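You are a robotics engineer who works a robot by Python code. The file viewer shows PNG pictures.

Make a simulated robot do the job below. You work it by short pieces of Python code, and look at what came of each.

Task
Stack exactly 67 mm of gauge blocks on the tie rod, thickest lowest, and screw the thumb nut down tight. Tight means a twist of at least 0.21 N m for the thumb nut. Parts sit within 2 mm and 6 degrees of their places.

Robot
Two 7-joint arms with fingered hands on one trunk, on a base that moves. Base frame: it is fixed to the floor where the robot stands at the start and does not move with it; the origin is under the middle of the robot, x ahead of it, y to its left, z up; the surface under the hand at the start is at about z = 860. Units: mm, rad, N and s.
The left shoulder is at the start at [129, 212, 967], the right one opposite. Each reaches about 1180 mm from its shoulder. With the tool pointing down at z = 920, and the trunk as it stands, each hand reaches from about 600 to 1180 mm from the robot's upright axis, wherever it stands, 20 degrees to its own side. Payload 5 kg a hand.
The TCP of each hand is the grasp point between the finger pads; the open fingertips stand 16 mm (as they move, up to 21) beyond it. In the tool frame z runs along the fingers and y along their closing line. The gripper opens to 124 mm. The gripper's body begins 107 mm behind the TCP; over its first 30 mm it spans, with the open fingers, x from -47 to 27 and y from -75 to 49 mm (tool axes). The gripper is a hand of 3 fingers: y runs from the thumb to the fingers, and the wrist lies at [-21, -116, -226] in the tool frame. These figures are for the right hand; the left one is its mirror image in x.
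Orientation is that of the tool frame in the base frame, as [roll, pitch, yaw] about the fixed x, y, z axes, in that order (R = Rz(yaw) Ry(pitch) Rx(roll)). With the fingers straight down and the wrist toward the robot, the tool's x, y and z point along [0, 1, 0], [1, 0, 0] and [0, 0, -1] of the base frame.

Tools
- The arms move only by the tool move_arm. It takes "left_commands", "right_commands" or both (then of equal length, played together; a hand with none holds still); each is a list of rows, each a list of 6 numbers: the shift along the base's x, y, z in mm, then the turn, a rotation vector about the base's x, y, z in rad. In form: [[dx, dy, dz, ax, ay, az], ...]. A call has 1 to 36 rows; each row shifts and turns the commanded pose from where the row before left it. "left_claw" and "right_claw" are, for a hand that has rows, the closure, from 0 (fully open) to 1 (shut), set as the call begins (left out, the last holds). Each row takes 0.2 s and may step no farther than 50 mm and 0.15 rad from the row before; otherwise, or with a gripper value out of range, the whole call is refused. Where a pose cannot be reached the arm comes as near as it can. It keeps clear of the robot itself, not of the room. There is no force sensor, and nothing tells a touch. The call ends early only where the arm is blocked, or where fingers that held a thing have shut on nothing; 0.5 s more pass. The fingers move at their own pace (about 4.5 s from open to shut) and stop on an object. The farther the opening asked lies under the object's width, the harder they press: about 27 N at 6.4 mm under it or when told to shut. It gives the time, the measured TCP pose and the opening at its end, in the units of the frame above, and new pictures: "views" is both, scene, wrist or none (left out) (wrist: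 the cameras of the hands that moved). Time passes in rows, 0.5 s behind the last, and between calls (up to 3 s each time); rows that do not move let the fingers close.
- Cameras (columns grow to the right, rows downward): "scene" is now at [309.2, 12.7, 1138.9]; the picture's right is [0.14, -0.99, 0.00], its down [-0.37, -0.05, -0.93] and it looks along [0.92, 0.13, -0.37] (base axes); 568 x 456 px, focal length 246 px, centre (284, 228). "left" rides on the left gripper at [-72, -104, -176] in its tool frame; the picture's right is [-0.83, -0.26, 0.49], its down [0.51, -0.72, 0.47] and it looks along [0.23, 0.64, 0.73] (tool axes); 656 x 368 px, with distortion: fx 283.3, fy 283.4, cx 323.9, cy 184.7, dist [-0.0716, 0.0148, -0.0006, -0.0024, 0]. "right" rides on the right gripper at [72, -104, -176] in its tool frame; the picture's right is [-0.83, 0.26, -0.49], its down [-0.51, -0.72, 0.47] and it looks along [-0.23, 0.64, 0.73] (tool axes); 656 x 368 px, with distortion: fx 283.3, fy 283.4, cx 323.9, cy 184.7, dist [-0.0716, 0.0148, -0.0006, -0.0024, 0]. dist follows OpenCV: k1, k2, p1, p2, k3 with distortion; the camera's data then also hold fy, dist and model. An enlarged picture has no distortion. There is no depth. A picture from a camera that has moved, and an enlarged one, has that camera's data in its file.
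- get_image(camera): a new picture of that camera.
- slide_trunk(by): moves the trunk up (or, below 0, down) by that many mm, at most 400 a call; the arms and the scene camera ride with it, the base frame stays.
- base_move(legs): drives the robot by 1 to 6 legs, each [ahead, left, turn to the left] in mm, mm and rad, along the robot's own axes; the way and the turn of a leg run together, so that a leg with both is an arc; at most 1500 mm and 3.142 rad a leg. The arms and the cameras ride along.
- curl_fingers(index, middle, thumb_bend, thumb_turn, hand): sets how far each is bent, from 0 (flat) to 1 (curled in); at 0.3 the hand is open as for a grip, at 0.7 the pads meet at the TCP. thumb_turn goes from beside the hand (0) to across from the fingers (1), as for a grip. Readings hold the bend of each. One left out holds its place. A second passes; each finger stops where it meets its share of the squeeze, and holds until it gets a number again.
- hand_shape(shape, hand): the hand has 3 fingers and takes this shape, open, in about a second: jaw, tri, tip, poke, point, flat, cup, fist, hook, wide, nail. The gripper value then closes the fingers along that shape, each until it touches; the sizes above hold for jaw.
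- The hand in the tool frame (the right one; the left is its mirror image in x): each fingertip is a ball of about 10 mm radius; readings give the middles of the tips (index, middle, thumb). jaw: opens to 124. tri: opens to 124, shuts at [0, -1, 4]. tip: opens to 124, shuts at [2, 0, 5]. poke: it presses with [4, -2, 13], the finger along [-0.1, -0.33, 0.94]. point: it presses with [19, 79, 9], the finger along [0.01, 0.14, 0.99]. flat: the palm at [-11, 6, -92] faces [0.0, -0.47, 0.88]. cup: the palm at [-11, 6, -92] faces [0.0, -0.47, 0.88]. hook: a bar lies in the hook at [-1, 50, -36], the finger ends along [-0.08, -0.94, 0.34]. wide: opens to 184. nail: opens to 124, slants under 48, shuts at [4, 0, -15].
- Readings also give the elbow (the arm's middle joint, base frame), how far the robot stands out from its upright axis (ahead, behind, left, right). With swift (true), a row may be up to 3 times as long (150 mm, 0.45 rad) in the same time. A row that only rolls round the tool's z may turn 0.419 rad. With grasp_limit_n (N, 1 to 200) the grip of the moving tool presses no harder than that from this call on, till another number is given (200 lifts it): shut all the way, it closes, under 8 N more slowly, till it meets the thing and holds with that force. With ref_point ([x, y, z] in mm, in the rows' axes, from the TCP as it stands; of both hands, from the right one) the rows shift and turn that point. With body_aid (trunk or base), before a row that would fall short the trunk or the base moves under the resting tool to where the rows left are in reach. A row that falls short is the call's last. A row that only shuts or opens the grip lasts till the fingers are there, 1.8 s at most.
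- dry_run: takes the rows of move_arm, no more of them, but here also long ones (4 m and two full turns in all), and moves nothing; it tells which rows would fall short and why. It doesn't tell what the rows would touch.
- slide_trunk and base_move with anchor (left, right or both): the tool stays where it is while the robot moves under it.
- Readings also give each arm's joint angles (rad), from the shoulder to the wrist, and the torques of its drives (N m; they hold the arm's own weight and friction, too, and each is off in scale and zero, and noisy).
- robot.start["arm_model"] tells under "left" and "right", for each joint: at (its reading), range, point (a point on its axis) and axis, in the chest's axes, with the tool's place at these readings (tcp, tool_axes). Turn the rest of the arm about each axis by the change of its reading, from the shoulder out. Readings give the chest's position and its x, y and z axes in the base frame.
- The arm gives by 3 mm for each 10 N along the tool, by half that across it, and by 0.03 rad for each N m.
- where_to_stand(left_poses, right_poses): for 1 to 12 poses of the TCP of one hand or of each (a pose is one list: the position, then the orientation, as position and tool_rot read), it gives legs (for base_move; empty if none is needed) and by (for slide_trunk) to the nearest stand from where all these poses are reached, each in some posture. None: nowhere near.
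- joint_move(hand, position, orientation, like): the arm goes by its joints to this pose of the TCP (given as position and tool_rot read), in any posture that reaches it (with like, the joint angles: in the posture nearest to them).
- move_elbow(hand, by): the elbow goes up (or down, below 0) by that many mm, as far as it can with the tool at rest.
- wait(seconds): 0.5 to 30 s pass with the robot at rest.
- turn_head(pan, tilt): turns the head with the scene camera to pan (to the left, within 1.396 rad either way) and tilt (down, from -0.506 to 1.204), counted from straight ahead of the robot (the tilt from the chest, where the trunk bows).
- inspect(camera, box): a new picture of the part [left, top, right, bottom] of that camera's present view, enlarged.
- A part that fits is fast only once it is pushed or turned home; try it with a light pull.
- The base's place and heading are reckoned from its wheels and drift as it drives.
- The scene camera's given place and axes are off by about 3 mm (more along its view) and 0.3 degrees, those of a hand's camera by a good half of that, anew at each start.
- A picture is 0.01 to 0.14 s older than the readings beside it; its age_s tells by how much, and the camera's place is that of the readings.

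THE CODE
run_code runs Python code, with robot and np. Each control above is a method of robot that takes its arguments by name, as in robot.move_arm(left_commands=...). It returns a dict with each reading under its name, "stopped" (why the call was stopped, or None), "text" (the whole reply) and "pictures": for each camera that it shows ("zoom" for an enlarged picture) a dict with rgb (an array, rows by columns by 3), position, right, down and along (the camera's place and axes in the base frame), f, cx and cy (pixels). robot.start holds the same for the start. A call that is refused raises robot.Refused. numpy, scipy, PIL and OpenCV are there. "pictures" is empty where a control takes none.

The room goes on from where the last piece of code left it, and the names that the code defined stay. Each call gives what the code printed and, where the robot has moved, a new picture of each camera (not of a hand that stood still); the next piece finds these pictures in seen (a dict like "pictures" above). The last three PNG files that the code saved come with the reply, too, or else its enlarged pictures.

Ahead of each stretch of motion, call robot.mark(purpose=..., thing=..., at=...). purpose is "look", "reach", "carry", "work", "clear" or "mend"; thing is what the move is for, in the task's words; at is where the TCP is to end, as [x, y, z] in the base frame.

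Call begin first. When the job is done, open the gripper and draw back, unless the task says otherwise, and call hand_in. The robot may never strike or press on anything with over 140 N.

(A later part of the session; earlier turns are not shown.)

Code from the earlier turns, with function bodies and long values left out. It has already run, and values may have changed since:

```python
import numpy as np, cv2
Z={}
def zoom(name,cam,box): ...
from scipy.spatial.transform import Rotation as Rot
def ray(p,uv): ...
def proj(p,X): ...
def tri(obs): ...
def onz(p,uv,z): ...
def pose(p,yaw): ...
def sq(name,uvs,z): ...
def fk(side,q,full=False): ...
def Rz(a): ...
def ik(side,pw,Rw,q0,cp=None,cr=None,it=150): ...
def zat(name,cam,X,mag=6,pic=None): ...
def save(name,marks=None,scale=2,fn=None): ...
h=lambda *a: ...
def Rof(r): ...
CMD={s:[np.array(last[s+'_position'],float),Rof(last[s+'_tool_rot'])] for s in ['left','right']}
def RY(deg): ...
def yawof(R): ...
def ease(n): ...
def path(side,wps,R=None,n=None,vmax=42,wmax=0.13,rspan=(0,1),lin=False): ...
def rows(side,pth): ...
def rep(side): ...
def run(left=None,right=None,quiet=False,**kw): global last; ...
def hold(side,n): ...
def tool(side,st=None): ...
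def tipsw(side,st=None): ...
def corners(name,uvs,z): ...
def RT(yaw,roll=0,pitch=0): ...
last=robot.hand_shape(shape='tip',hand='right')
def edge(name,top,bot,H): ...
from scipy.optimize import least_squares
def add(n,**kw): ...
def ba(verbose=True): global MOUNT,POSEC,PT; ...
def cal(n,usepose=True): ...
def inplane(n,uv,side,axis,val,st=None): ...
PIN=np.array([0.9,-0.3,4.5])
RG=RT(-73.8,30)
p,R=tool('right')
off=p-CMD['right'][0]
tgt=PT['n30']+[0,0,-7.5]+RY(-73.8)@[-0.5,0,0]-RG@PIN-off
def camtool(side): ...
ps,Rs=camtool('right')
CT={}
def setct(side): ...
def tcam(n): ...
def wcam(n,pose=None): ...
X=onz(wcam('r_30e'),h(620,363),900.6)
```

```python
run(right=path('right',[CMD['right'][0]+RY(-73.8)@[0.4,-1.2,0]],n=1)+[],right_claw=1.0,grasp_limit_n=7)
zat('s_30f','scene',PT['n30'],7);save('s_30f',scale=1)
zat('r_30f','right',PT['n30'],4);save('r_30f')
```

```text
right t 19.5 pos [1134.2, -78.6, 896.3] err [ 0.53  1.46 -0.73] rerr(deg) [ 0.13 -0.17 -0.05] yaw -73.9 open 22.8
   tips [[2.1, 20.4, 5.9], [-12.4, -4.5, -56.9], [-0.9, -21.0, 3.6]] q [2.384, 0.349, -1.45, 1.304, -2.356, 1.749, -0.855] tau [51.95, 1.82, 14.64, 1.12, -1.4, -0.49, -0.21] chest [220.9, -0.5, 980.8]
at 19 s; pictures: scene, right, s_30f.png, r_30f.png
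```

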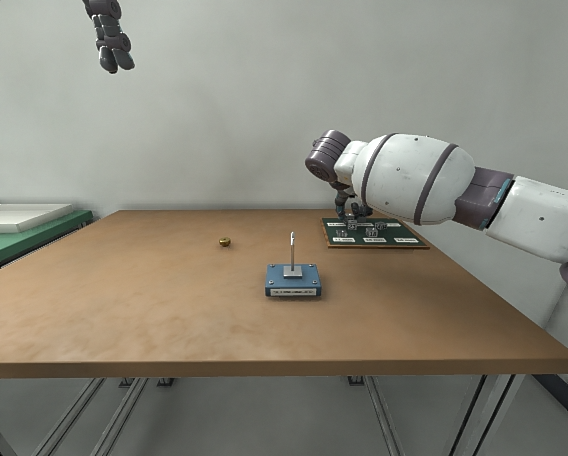

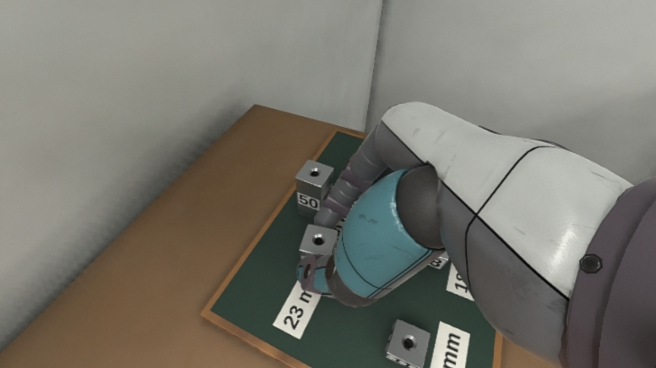

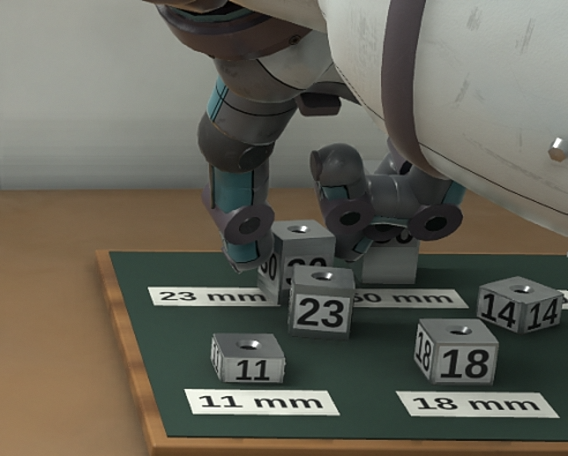

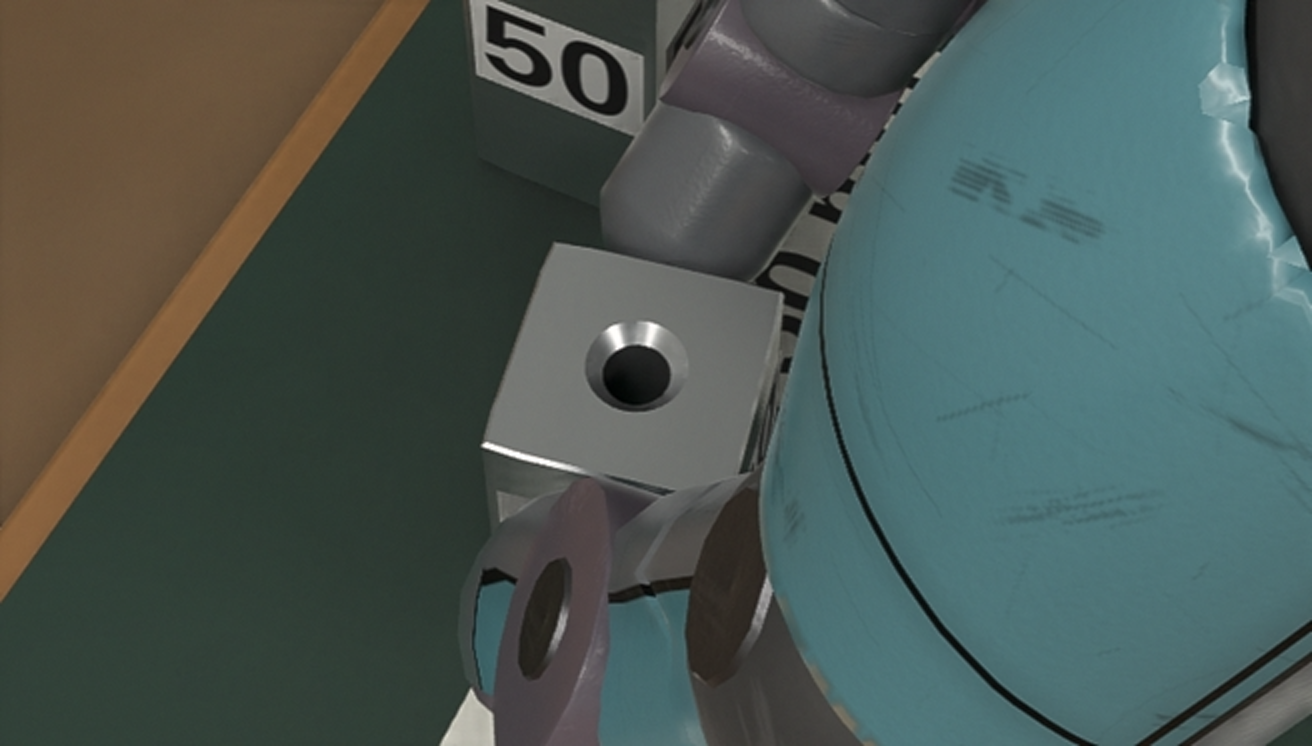

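```python
robot.mark(purpose='carry',thing='30 mm gauge block',at=[819,53,917])
run(right=path('right',[CMD['right'][0]+[-2,1,32]],n=4))
zat('s_30g','scene',PT['n30']+[0,0,20],7);save('s_30g')
zat('r_30g','right',PT['n30']+[-2,1,32],4);save('r_30g')
```

```text
right t 20.8 pos [1132.4, -76.6, 929.6] err [0.73 2.46 0.57] rerr(deg) [ 0.1  -0.06 -0.05] yaw -73.9 open 21.8
   tips [[2.5, 19.2, 5.8], [-11.7, -4.9, -69.3], [-0.1, -19.6, 2.6]] q [2.421, 0.339, -1.438, 1.286, -2.337, 1.77, -0.883] tau [52.87, 1.16, 15.56, 0.09, -1.64, -0.73, -0.4] chest [221.0, -0.6, 980.8]
at 21 s; pictures: scene, right, s_30g.png, r_30g.png
```

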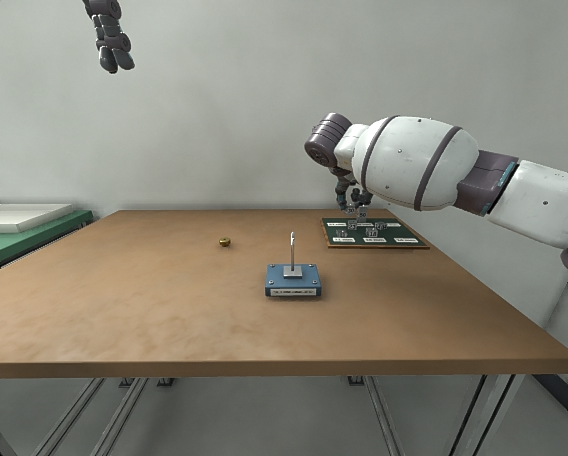

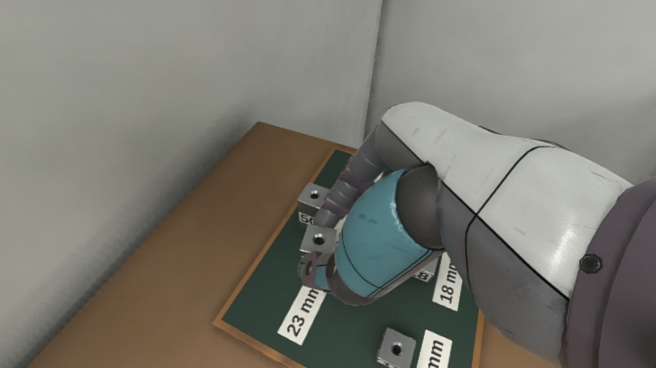

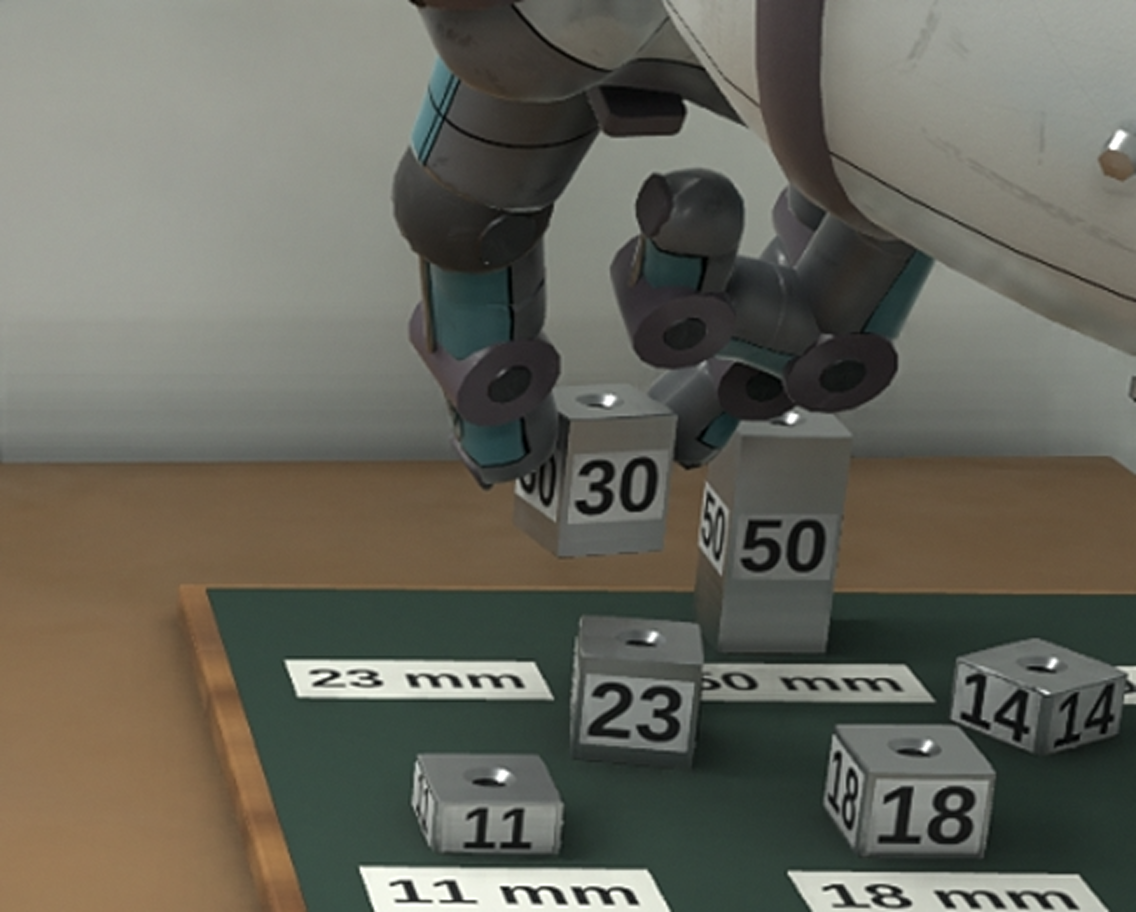

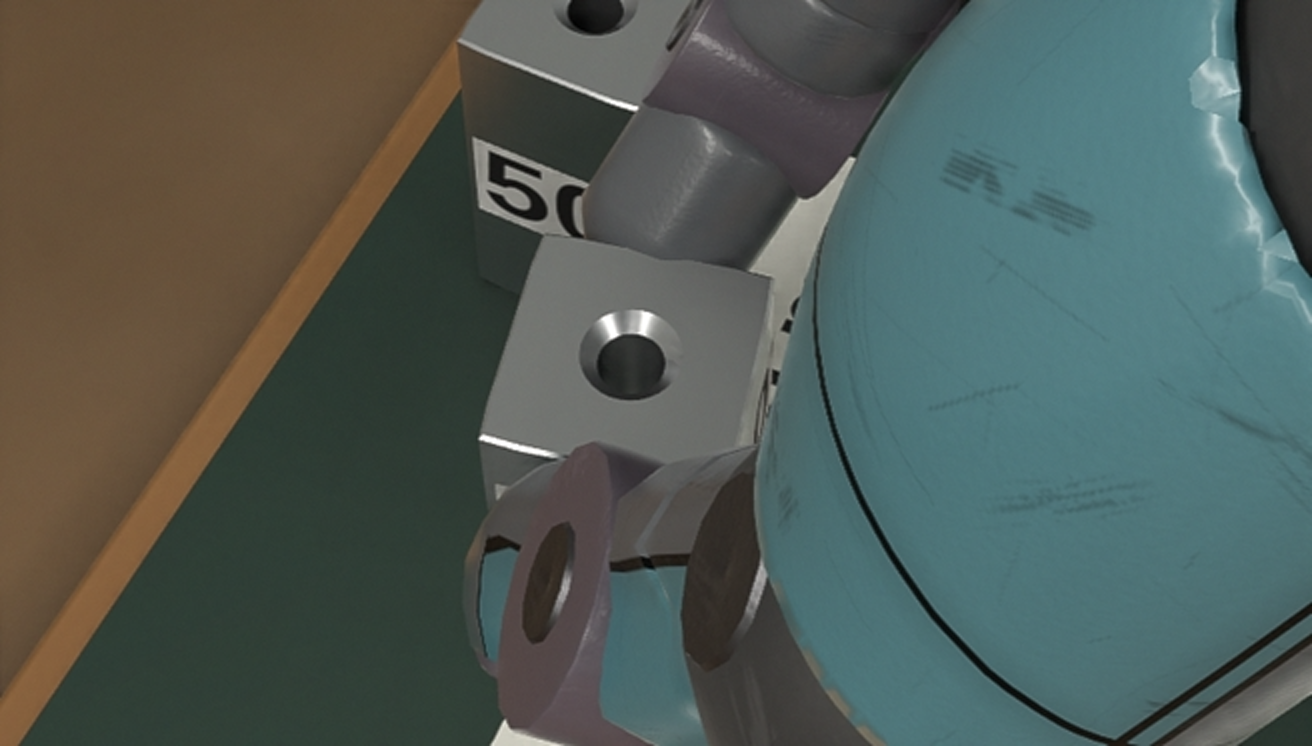

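```python
def fitpose(obs,X0,Rb0,free=True):
    # obs: list of (cam,[(model pt,uv2x)]); non-hand cams get a free image shift with a 1mm prior
    def res(x):
        Rb=Rot.from_rotvec(x[3:6]).as_matrix()@Rb0;r=[]
        for i,(c,L) in enumerate(obs):
            sh=x[6+3*(i-1):9+3*(i-1)] if i>0 else 0
            for m,uv in L: r+=list(proj(c,x[:3]+sh+Rb@np.array(m,float))*2-uv)
        r+=list(x[6:]/0.7);return np.array(r)
    s=least_squares(res,np.r_[X0,np.zeros(3*len(obs))])
    Rb=Rot.from_rotvec(s.x[3:6]).as_matrix()@Rb0
    print('pos',s.x[:3],'rot(deg)',np.degrees(s.x[3:6]),'shifts',s.x[6:],'rms',np.sqrt(np.mean(s.fun**2)).round(2))
    return s.x[:3],Rb
w=11.7
Xb,Rb=fitpose([(wcam('r_30g'),[((w,-w,0),(478,437)),((w,w,0),(542,234)),((-w,w,0),(774,276)),((0,0,0),(630,354.5))]),
 (cal('s_30g'),[((0,0,0),(601,401)),((-w,w,0),(677,415)),((-w,-w,0),(567,421)),((-w,-w,30),(556,557)),((-w,w,30),(665,550)),((w,-w,30),(513,522))])],PT['n30']+[-2,1,32],RY(-73.8))
p,R=tool('right');INH=(R.T@(Xb-p),R.T@Rb);print(INH[0],(tipsw('right')-Xb)@Rb)
ROD=np.array([819.2,55.95,969.2]);PLZ=890.7;PLYAW=8.2
print(np.degrees(np.arctan2(*(PT['sBL']-PT['sFL']+PT['sBR']-PT['sFR'])[1::-1])),np.degrees(np.arctan2(*(PT['sBL']-PT['sBR']+PT['sFL']-PT['sFR'])[1::-1]))-90)
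Rt=RY(PLYAW)@INH[1].T;tgt=ROD+[0,0,30+10]-Rt@INH[0]-[0.6,1.2,0]
pth=path('right',[CMD['right'][0]+[-25,10,70],tgt+[50,-20,35],tgt],Rt,rspan=(0.1,0.92),vmax=36)
print(tgt,len(pth),robot.dry_run(right_commands=rows('right',pth))['text'])
```

```text
pos [1136.33  -76.4   931.75] rot(deg) [-0.41  0.06  2.22] shifts [-0.14 -1.44 -0.13] rms 1.41
[4.39 0.9  0.06] [[  0.53  18.29   6.06]
 [-48.59  -7.32 -51.86]
 [ -1.79 -20.62   4.29]]
8.501476130598704 8.348523295714571
[ 818.09   50.85 1007.05] 20 every row is in reach
right fingertips at the last pose, as now bent (base frame): [[838.0, 58.0, 1004.0], [819.0, 7.0, 1061.0], [798.0, 52.0, 1005.0]]
at 21 s; pictures: scene
```

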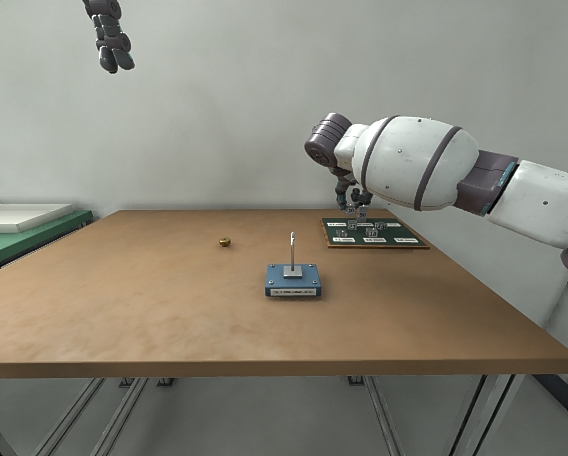

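```python
PLYAW=8.4
run(right=pth);print(last['right_elbow'])
zat('s_30h','scene',ROD+[0,0,15],6);save('s_30h')
zat('l_30h','left',ROD+[0,0,15],8);save('l_30h')
zat('r_30h','right',ROD+[0,0,35],4);save('r_30h')
```

```text
right t 25.1 pos [817.3, 51.9, 1008.6] err [-0.79  1.05  1.55] rerr(deg) [-0.06  0.06  0.06] yaw 6.0 open 22.6
   tips [[2.5, 19.2, 5.8], [-12.3, -3.5, -71.0], [0.9, -20.2, 2.7]] q [2.386, 0.675, -1.14, 2.035, -1.798, 1.346, -1.681] tau [39.55, 1.7, 15.2, -2.94, -0.75, -1.84, -0.15] chest [222.9, -1.0, 980.2]
[629.9, -486.6, 1015.7]
at 25 s; pictures: scene, right, s_30h.png, l_30h.png, r_30h.png
```

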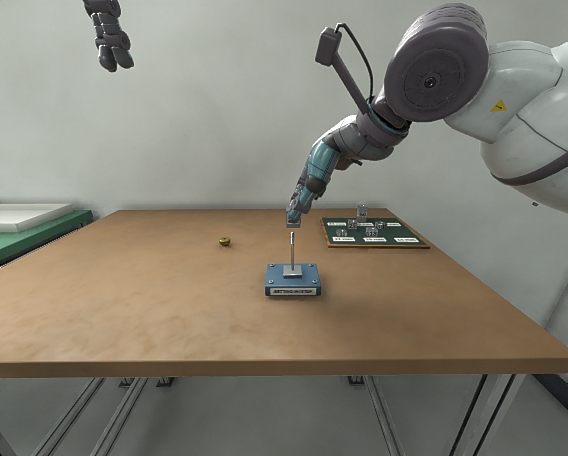

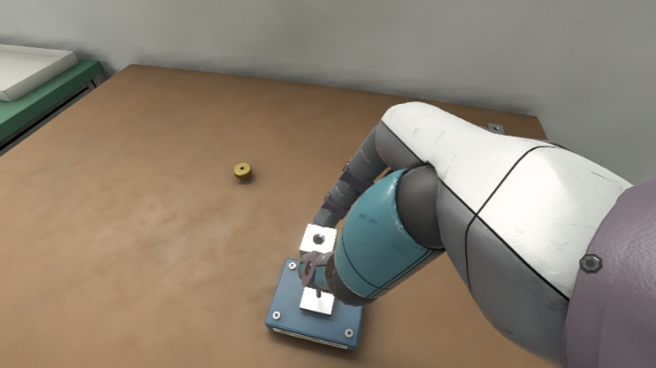

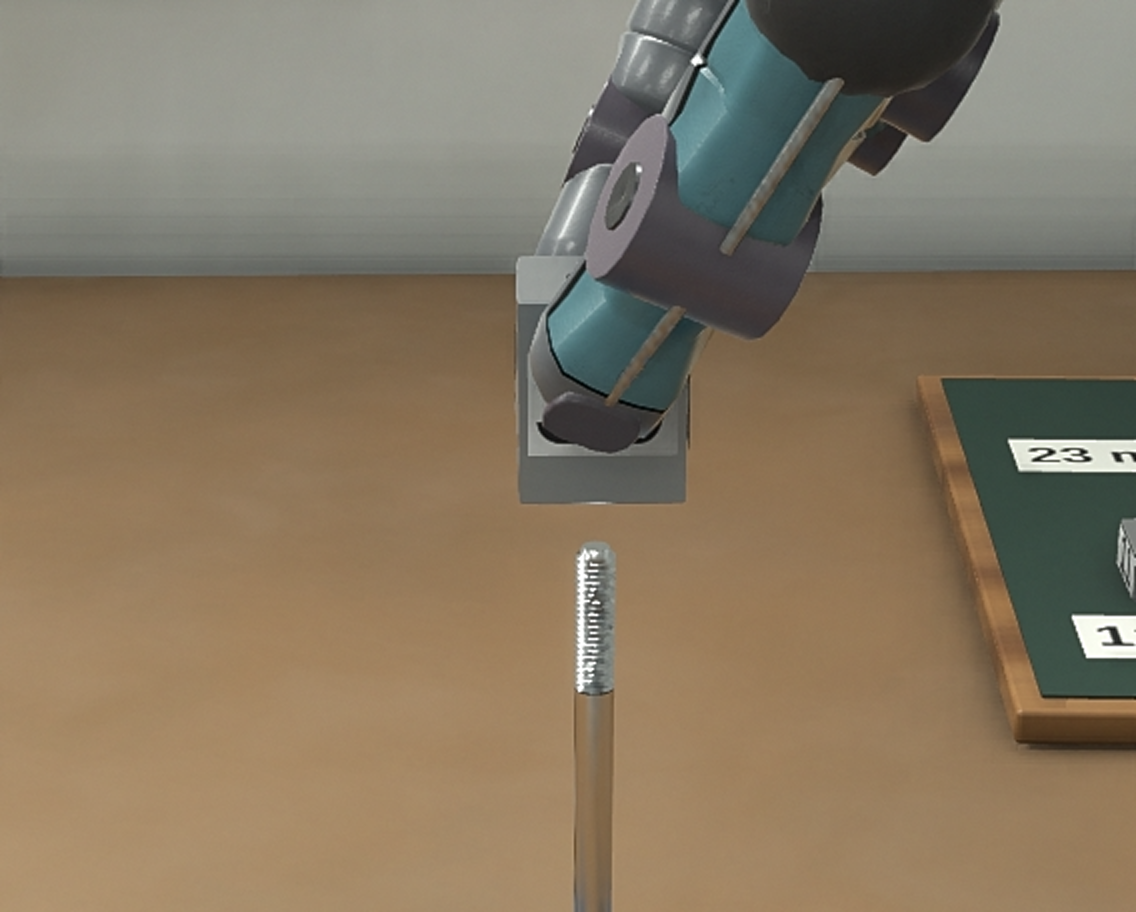

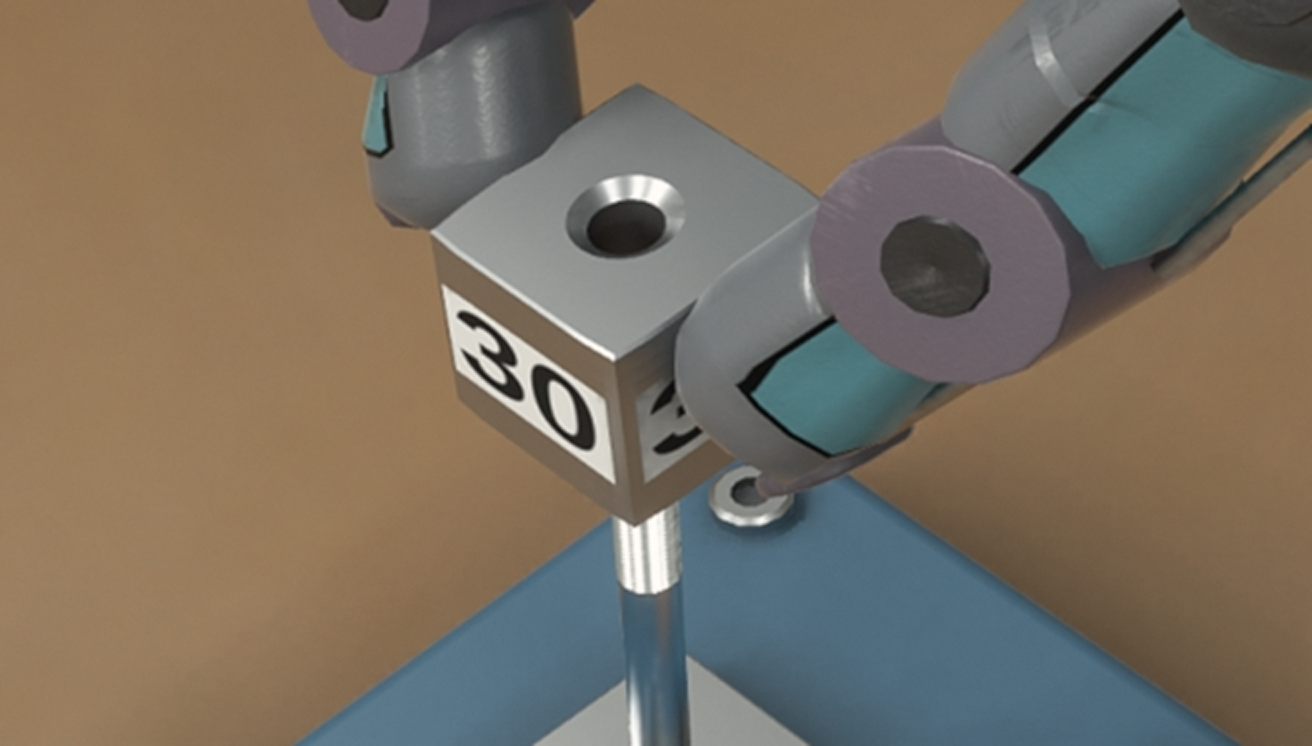

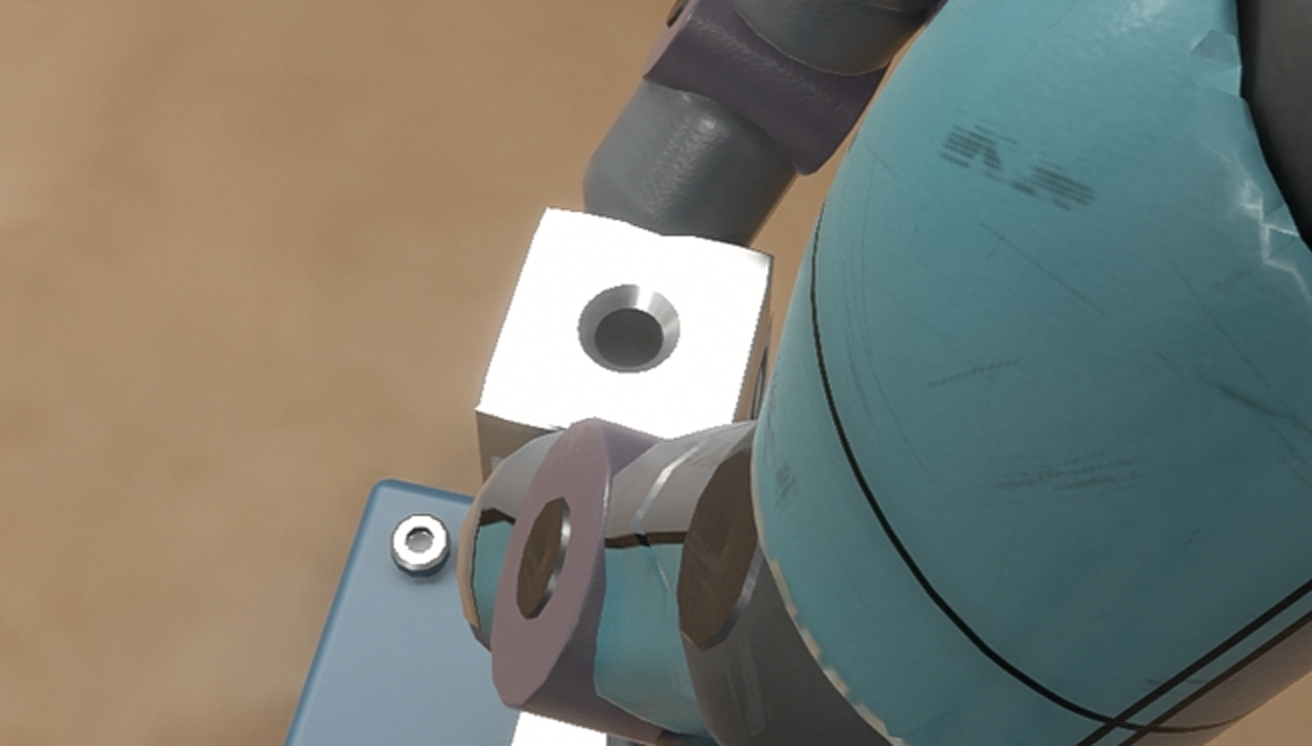

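```python
def anchor(n,L):
    c=cal(n);d=np.mean([np.array(uv)/2-proj(c,np.array(X,float)) for X,uv in L],0);c['cx']+=d[0];c['cy']+=d[1];print(n,'anchor shift px',d*2);return c
def zonrod(c,uv):
    zs=np.linspace(880,1020,1401);e=np.linalg.norm(proj(c,np.c_[np.full_like(zs,ROD[0]),np.full_like(zs,ROD[1]),zs])*2-uv,axis=1);return zs[e.argmin()],e.min()
ZT=zonrod(anchor('s_rod1',[(ROD,(597,198))]),(596,338.5));print(ZT)
print(zonrod(anchor('l_rod1',[(ROD,(645,205))]),(650.5,280)))
THR=np.r_[ROD[:2],ZT[0]]
cs=anchor('s_30h',[(ROD,(595.5,547)),(THR,(594.5,687.5))]);cl=anchor('l_30h',[(THR,(650,568))])
print(proj(cl,PT['sBR'])*2)
def fit2(obs,X0,Rb0):
    def res(x):
        Rb=Rot.from_rotvec(x[3:6]).as_matrix()@Rb0
        return np.concatenate([proj(c,x[:3]+Rb@np.array(m,float))*2-uv for c,L in obs for m,uv in L])
    s=least_squares(res,np.r_[X0,0,0,0]);Rb=Rot.from_rotvec(s.x[3:6]).as_matrix()@Rb0
    print('top-rod',s.x[:3]-ROD,'rot(deg)',np.degrees(s.x[3:6]),'rms',np.sqrt(np.mean(s.fun**2)).round(2));return s.x[:3],Rb
w=11.8
Xb,Rb=fit2([(cs,[((w,-w,30),(519,503)),((-w,-w,30),(686,502)),((w,-w,0),(516,303)),((w,w,0),(518,256))]),
(cl,[((0,0,0),(626,216)),((w,w,0),(430,233)),((w,-w,0),(615,361)),((-w,w,0),(638,83)),((w,w,30),(458,398)),((w,-w,30),(635,526))])],ROD+[0,0,40],RY(PLYAW))
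print('bottom',Xb+Rb@[0,0,30]-ROD)
```

```text
s_rod1 anchor shift px [ 0.34 -0.66]
(np.float64(946.3), np.float64(0.5576866838012495))
l_rod1 anchor shift px [0.98 0.42]
(np.float64(947.5), np.float64(0.261241007349397))
s_30h anchor shift px [ 0.6 -0.9]
l_30h anchor shift px [-9.9  -6.88]
[752.18 487.88]
top-rod [ 0.41 -0.14 41.47] rot(deg) [-0.93  1.16 -0.83] rms 1.58
bottom [-0.21 -0.63 11.48]
at 25 s; pictures: none, as the robot has not moved
```

```python
def aligned(side,Xb,Rb,H,ztop,gain=0.7,yaw=None):
    """command pose that brings the held part (top centre Xb, axes Rb) onto the rod's axis with its top at ztop"""
    p,R=CMD[side];Rg=RY(PLYAW if yaw is None else yaw)
    dR=Rot.from_rotvec(gain*Rot.from_matrix(Rg@Rb.T).as_rotvec()).as_matrix()
    bot=Xb+Rb@[0,0,H];new=np.r_[ROD[:2],ztop-H]
    return new+dR@(p-bot),dR@R
pa,Ra=aligned('right',Xb,Rb,30,ROD[2]+30-9)
run(right=path('right',[pa+[0,0,14],pa],Ra,n=6,rspan=(0,0.4)))
zat('s_30i','scene',ROD+[0,0,0],6);save('s_30i',scale=1)
zat('l_30i','left',ROD+[0,0,10],8);save('l_30i')
```

```text
right t 26.5 pos [819.5, 52.0, 986.9] err [1.53 0.83 0.4 ] rerr(deg) [0.1  0.26 0.15] yaw 6.7 open 22.4
   tips [[2.5, 19.2, 5.8], [-12.3, -3.5, -71.0], [0.9, -20.2, 2.7]] q [2.346, 0.693, -1.147, 2.065, -1.836, 1.307, -1.677] tau [38.99, 2.54, 16.44, -1.73, -1.02, -1.86, -0.22] chest [222.9, -1.1, 980.2]
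at 27 s; pictures: scene, right, s_30i.png, l_30i.png
```

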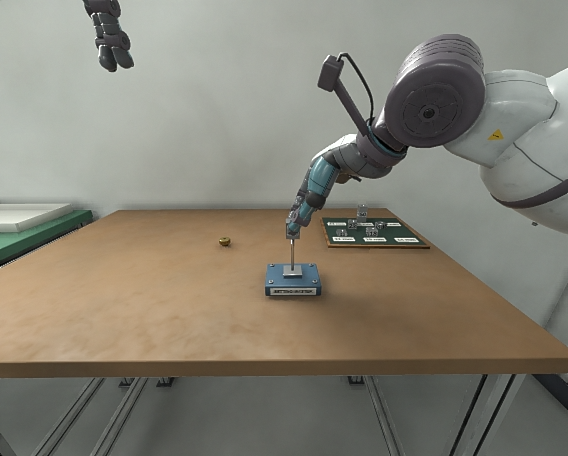

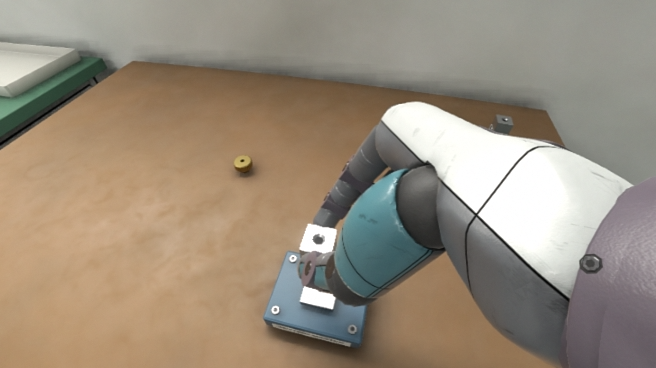

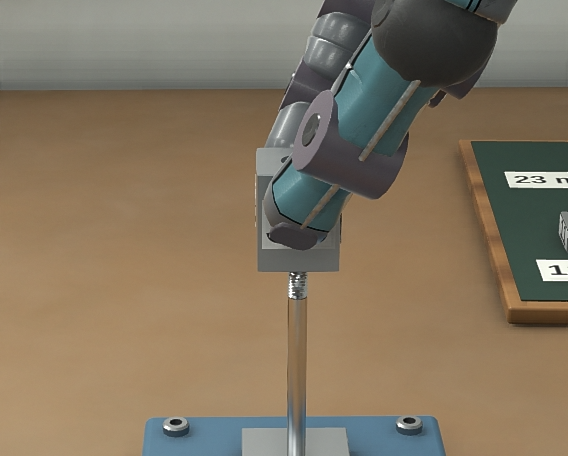

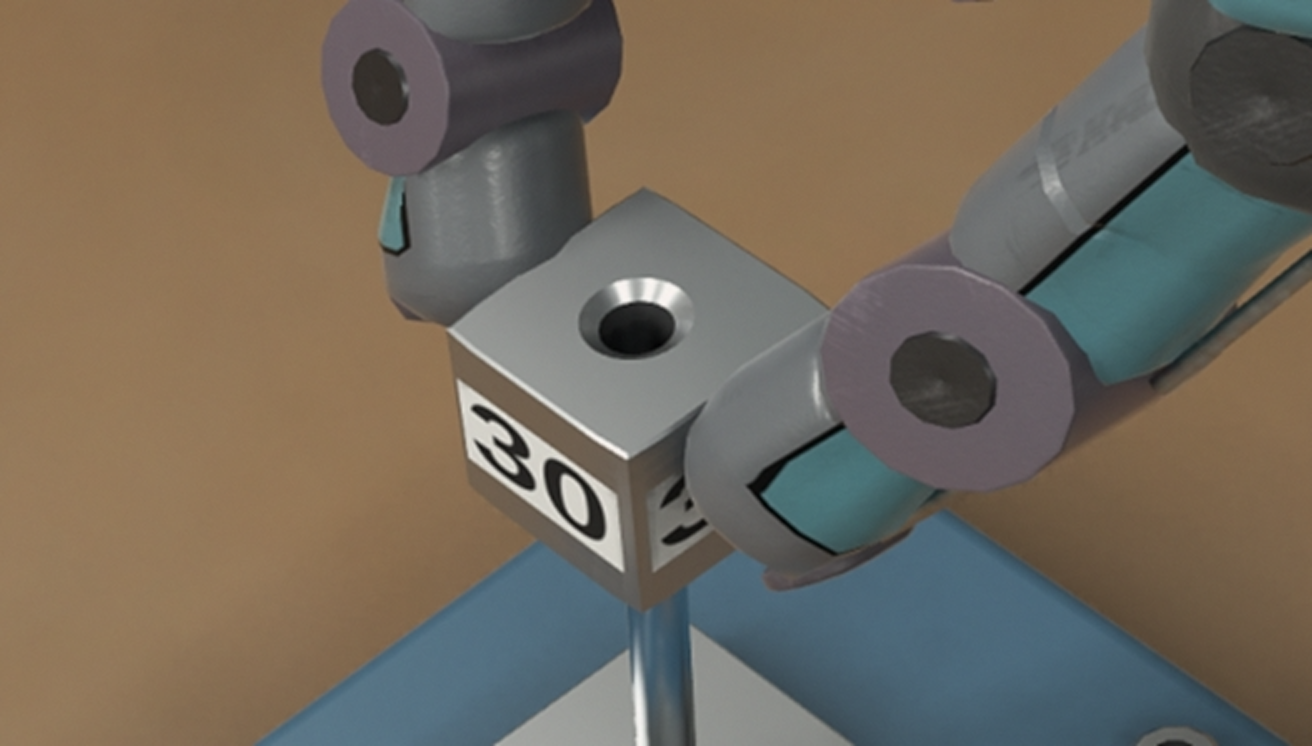

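```python
run(right=path('right',[CMD['right'][0]+[0,0,-70.2]],n=9));print(last['right_elbow'])
zat('s_30j','scene',ROD+[0,0,-45],6);save('s_30j')
zat('l_30j','left',ROD+[0,0,-50],8);save('l_30j')
```

```text
right t 28.7 pos [818.6, 52.1, 918.1] err [0.63 0.93 1.8 ] rerr(deg) [0.12 0.17 0.21] yaw 6.7 open 22.9
   tips [[2.5, 19.2, 5.8], [-12.3, -3.5, -71.0], [0.9, -20.2, 2.7]] q [2.258, 0.723, -1.201, 2.124, -1.944, 1.239, -1.649] tau [37.39, 1.79, 15.16, 0.0, -0.9, -1.57, -0.29] chest [222.8, -1.1, 979.9]
[617.2, -503.0, 961.2]
at 29 s; pictures: scene, right, s_30j.png, l_30j.png
```

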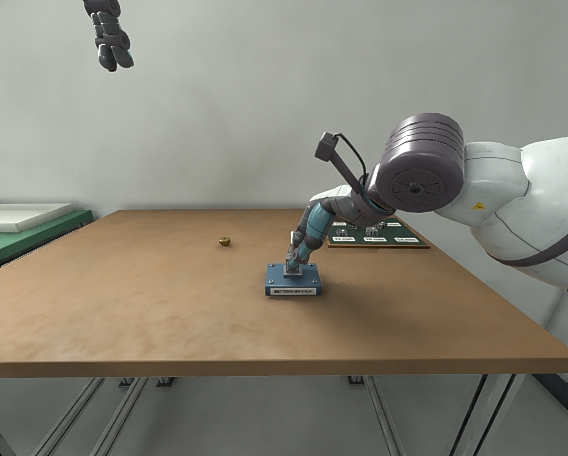

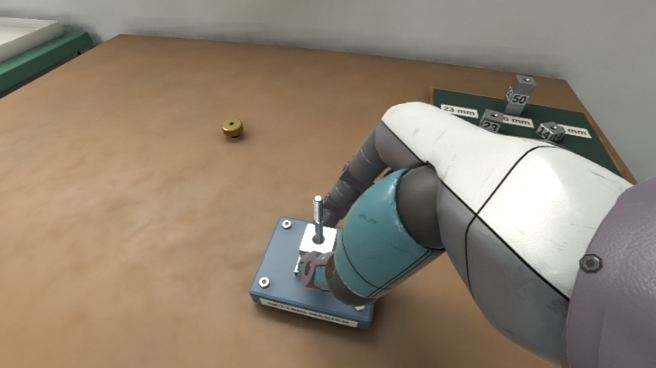

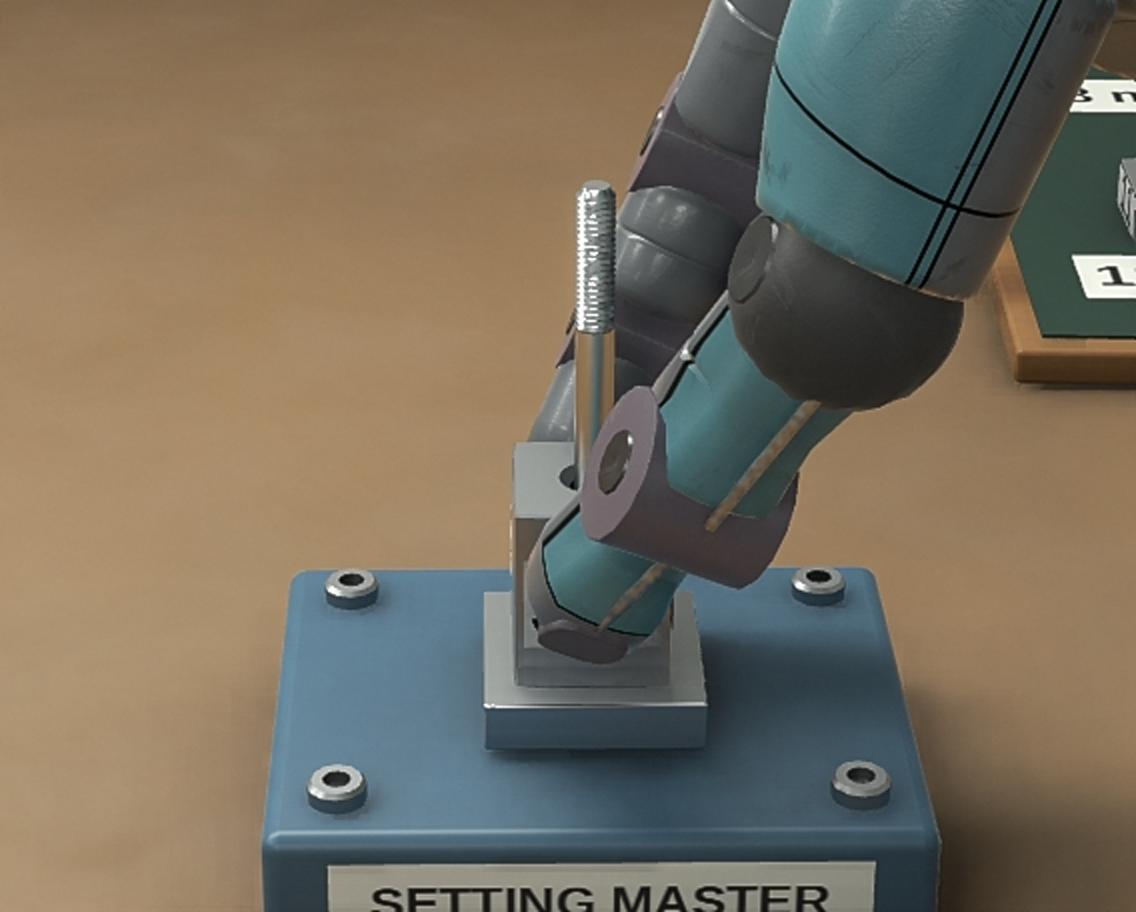

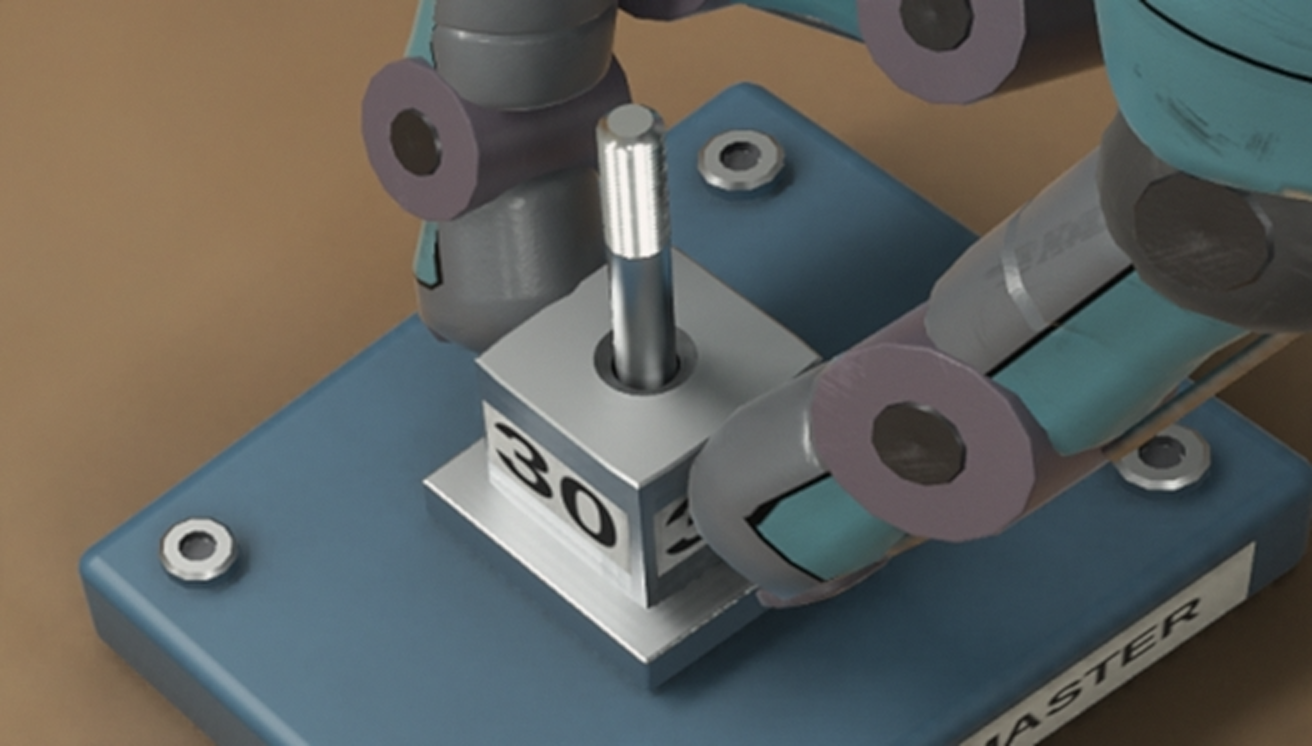

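```python
add('s_30j',rodtop=(596.5,186),sFL=(336,779),sFR=(860,776),sBL=(351,580),sBR=(818,577))
add('l_30j',rodtop=(631,121),sBL=(196,545),sBR=(741,156),sFR=(1161,451))
zat('r_j1','right',ROD+[0,0,-45],2.4);save('r_j1')
zat('r_j2','right',PT['nut'],6);save('r_j2')
PLACE30=(CMD['right'][0].copy(),CMD['right'][1].copy())
robot.mark(purpose='clear',thing='30 mm gauge block',at=[float(x) for x in CMD['right'][0]+[0,-35,55]])
run(right=hold('right',1),right_claw=0.66)
RG=RT(-6,25);tgt=PT['b23']+[0,0,-7]-RG@PIN-[0.7,1.0,0.5]
hov=tgt+[0,0,32]
pth=path('right',[CMD['right'][0]+[4,-45,70],hov+[-25,5,60],hov],RG,rspan=(0.2,0.9))
for p,R in pth[:9]:
    T=p+np.array([[1,30,5],[0,-32,4]])@R.T;print((T-ROD).round(0).tolist())
print(len(pth),robot.dry_run(right_commands=rows('right',pth))['text'])
```

```text
right t 30.2 pos [818.9, 53.3, 917.2] err [0.93 2.13 0.9 ] rerr(deg) [0.1  0.26 0.15] yaw 6.7 open 42.0
   tips [[0.8, 30.7, 4.9], [-13.1, -6.1, -57.8], [0.3, -30.9, 2.4]] q [2.258, 0.721, -1.203, 2.122, -1.946, 1.241, -1.648] tau [38.08, 2.99, 15.01, -0.35, -0.73, -1.58, -0.23] chest [222.9, -1.1, 979.8]
[[28.0, -1.0, -52.0], [-33.0, -9.0, -52.0]]
[[29.0, -9.0, -39.0], [-32.0, -18.0, -39.0]]
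[[33.0, -23.0, -19.0], [-29.0, -31.0, -19.0]]
[[49.0, -40.0, -1.0], [-12.0, -49.0, -1.0]]
[[79.0, -58.0, 7.0], [18.0, -64.0, 7.0]]
[[115.0, -74.0, 11.0], [53.0, -79.0, 11.0]]
[[153.0, -89.0, 11.0], [91.0, -92.0, 11.0]]
[[192.0, -104.0, 10.0], [130.0, -105.0, 10.0]]
[[228.0, -118.0, 6.0], [166.0, -117.0, 7.0]]
14 every row is in reach
right fingertips at the last pose, as now bent (base frame): [[1130.0, -88.0, 918.0], [1090.0, -124.0, 969.0], [1068.0, -84.0, 919.0]]
at 30 s; pictures: scene, right, r_j1.png, r_j2.png
```

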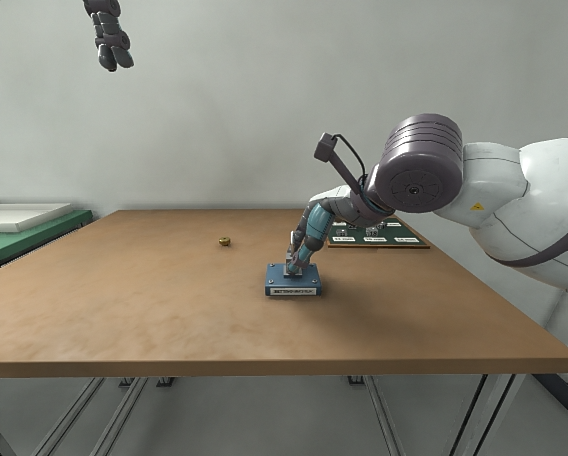

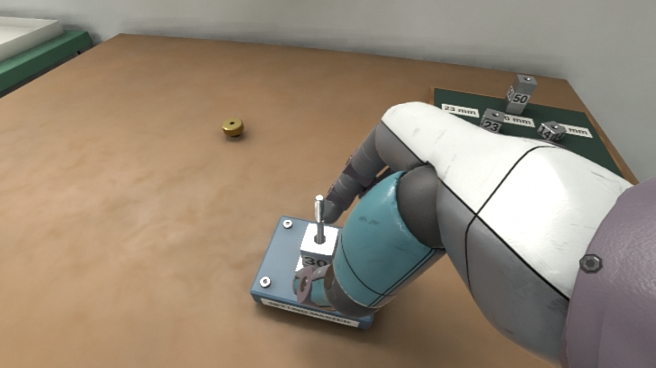

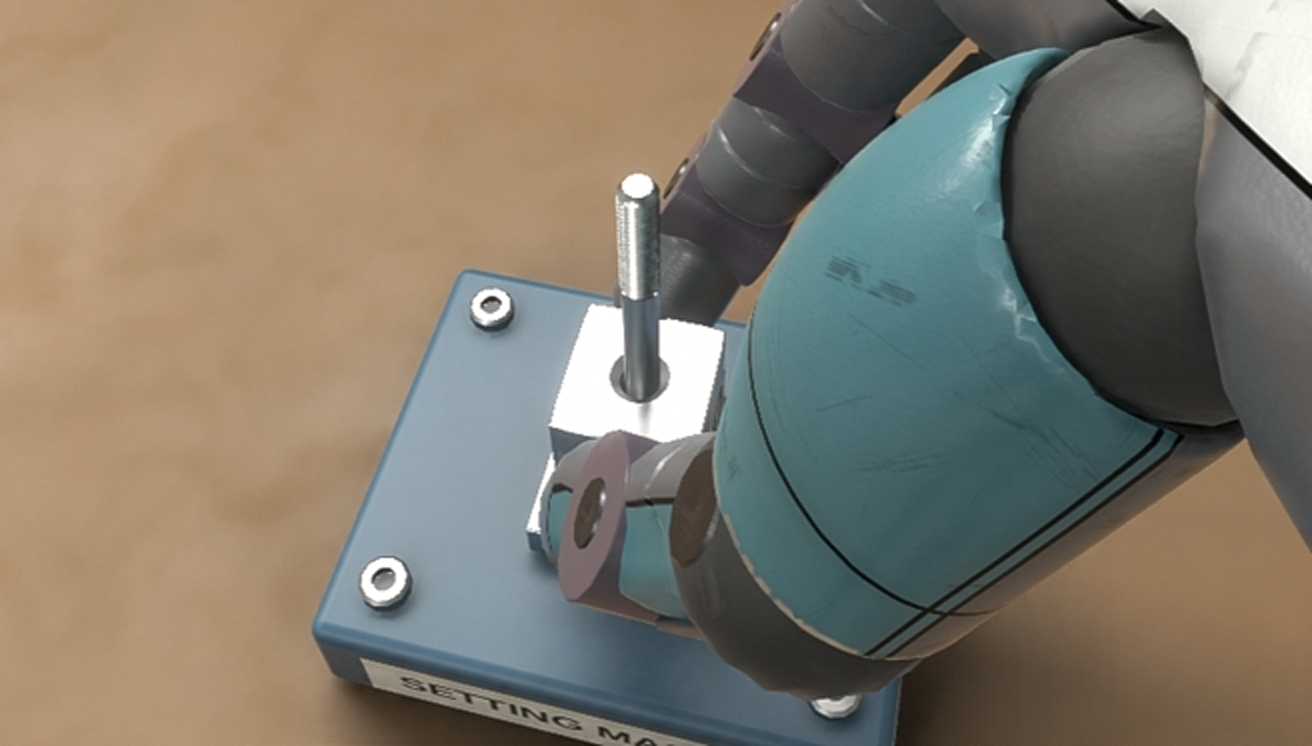

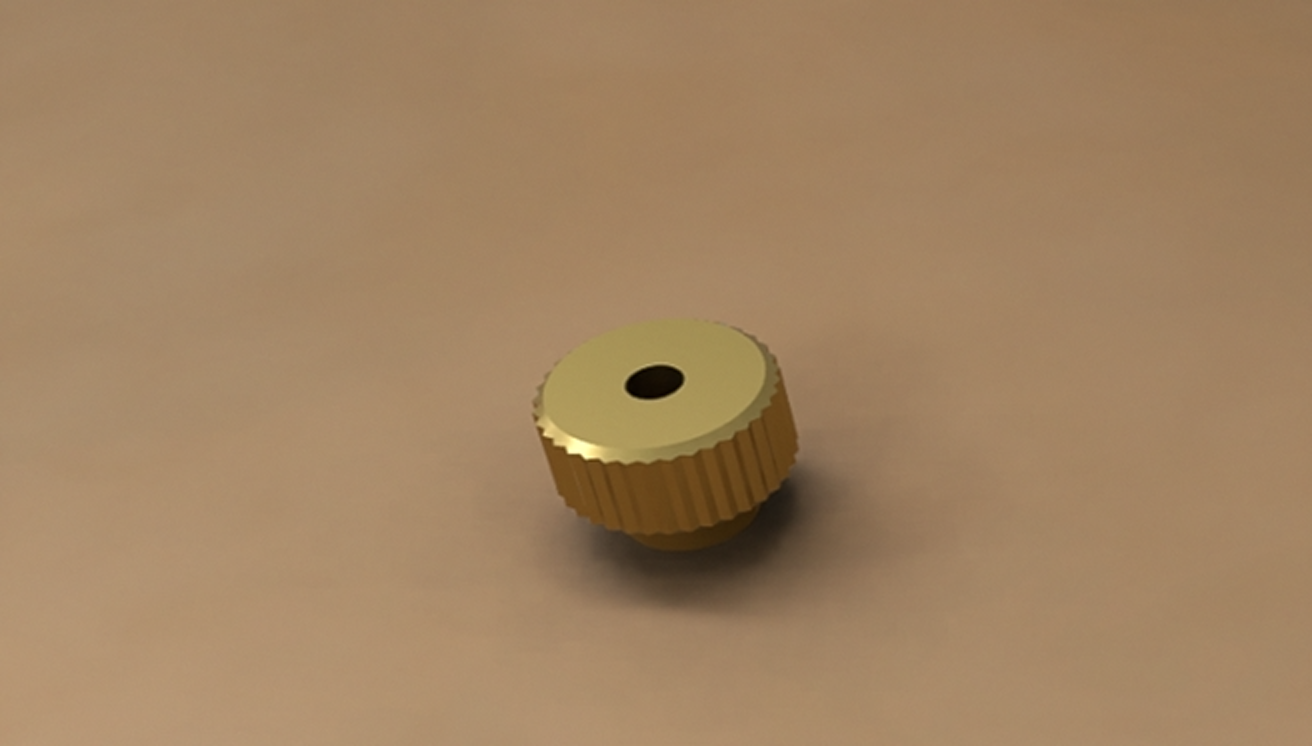

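```python
add('r_j1',rodtop=(638,186),sBL=(490,305),sFL=(384,579));add('r_j2',nut=(654.5,382))
pth=path('right',[CMD['right'][0]+[4,-45,70],tgt+[-12,0,85],tgt],RG,rspan=(0.2,0.85),vmax=38)
robot.mark(purpose='reach',thing='23 mm gauge block',at=[float(x) for x in tgt])
run(right=pth)
zat('s_23a','scene',PT['b23'],7);save('s_23a',scale=1)
zat('r_23a','right',PT['b23'],4);save('r_23a')
zat('l_23a','left',PT['b23'],8);save('l_23a')
```

```text
right t 33.9 pos [1098.8, -87.9, 890.7] err [0.5  1.55 0.92] rerr(deg) [ 0.09 -0.03 -0.01] yaw -6.0 open 42.6
   tips [[0.8, 30.7, 4.9], [-12.8, -4.5, -56.9], [0.3, -30.9, 2.4]] q [2.267, 0.623, -1.246, 1.422, -1.932, 1.154, -2.086] tau [49.34, 2.92, 16.79, 3.94, -0.54, -1.85, -0.14] chest [222.7, 0.1, 980.4]
at 34 s; pictures: scene, right, s_23a.png, r_23a.png, l_23a.png
```

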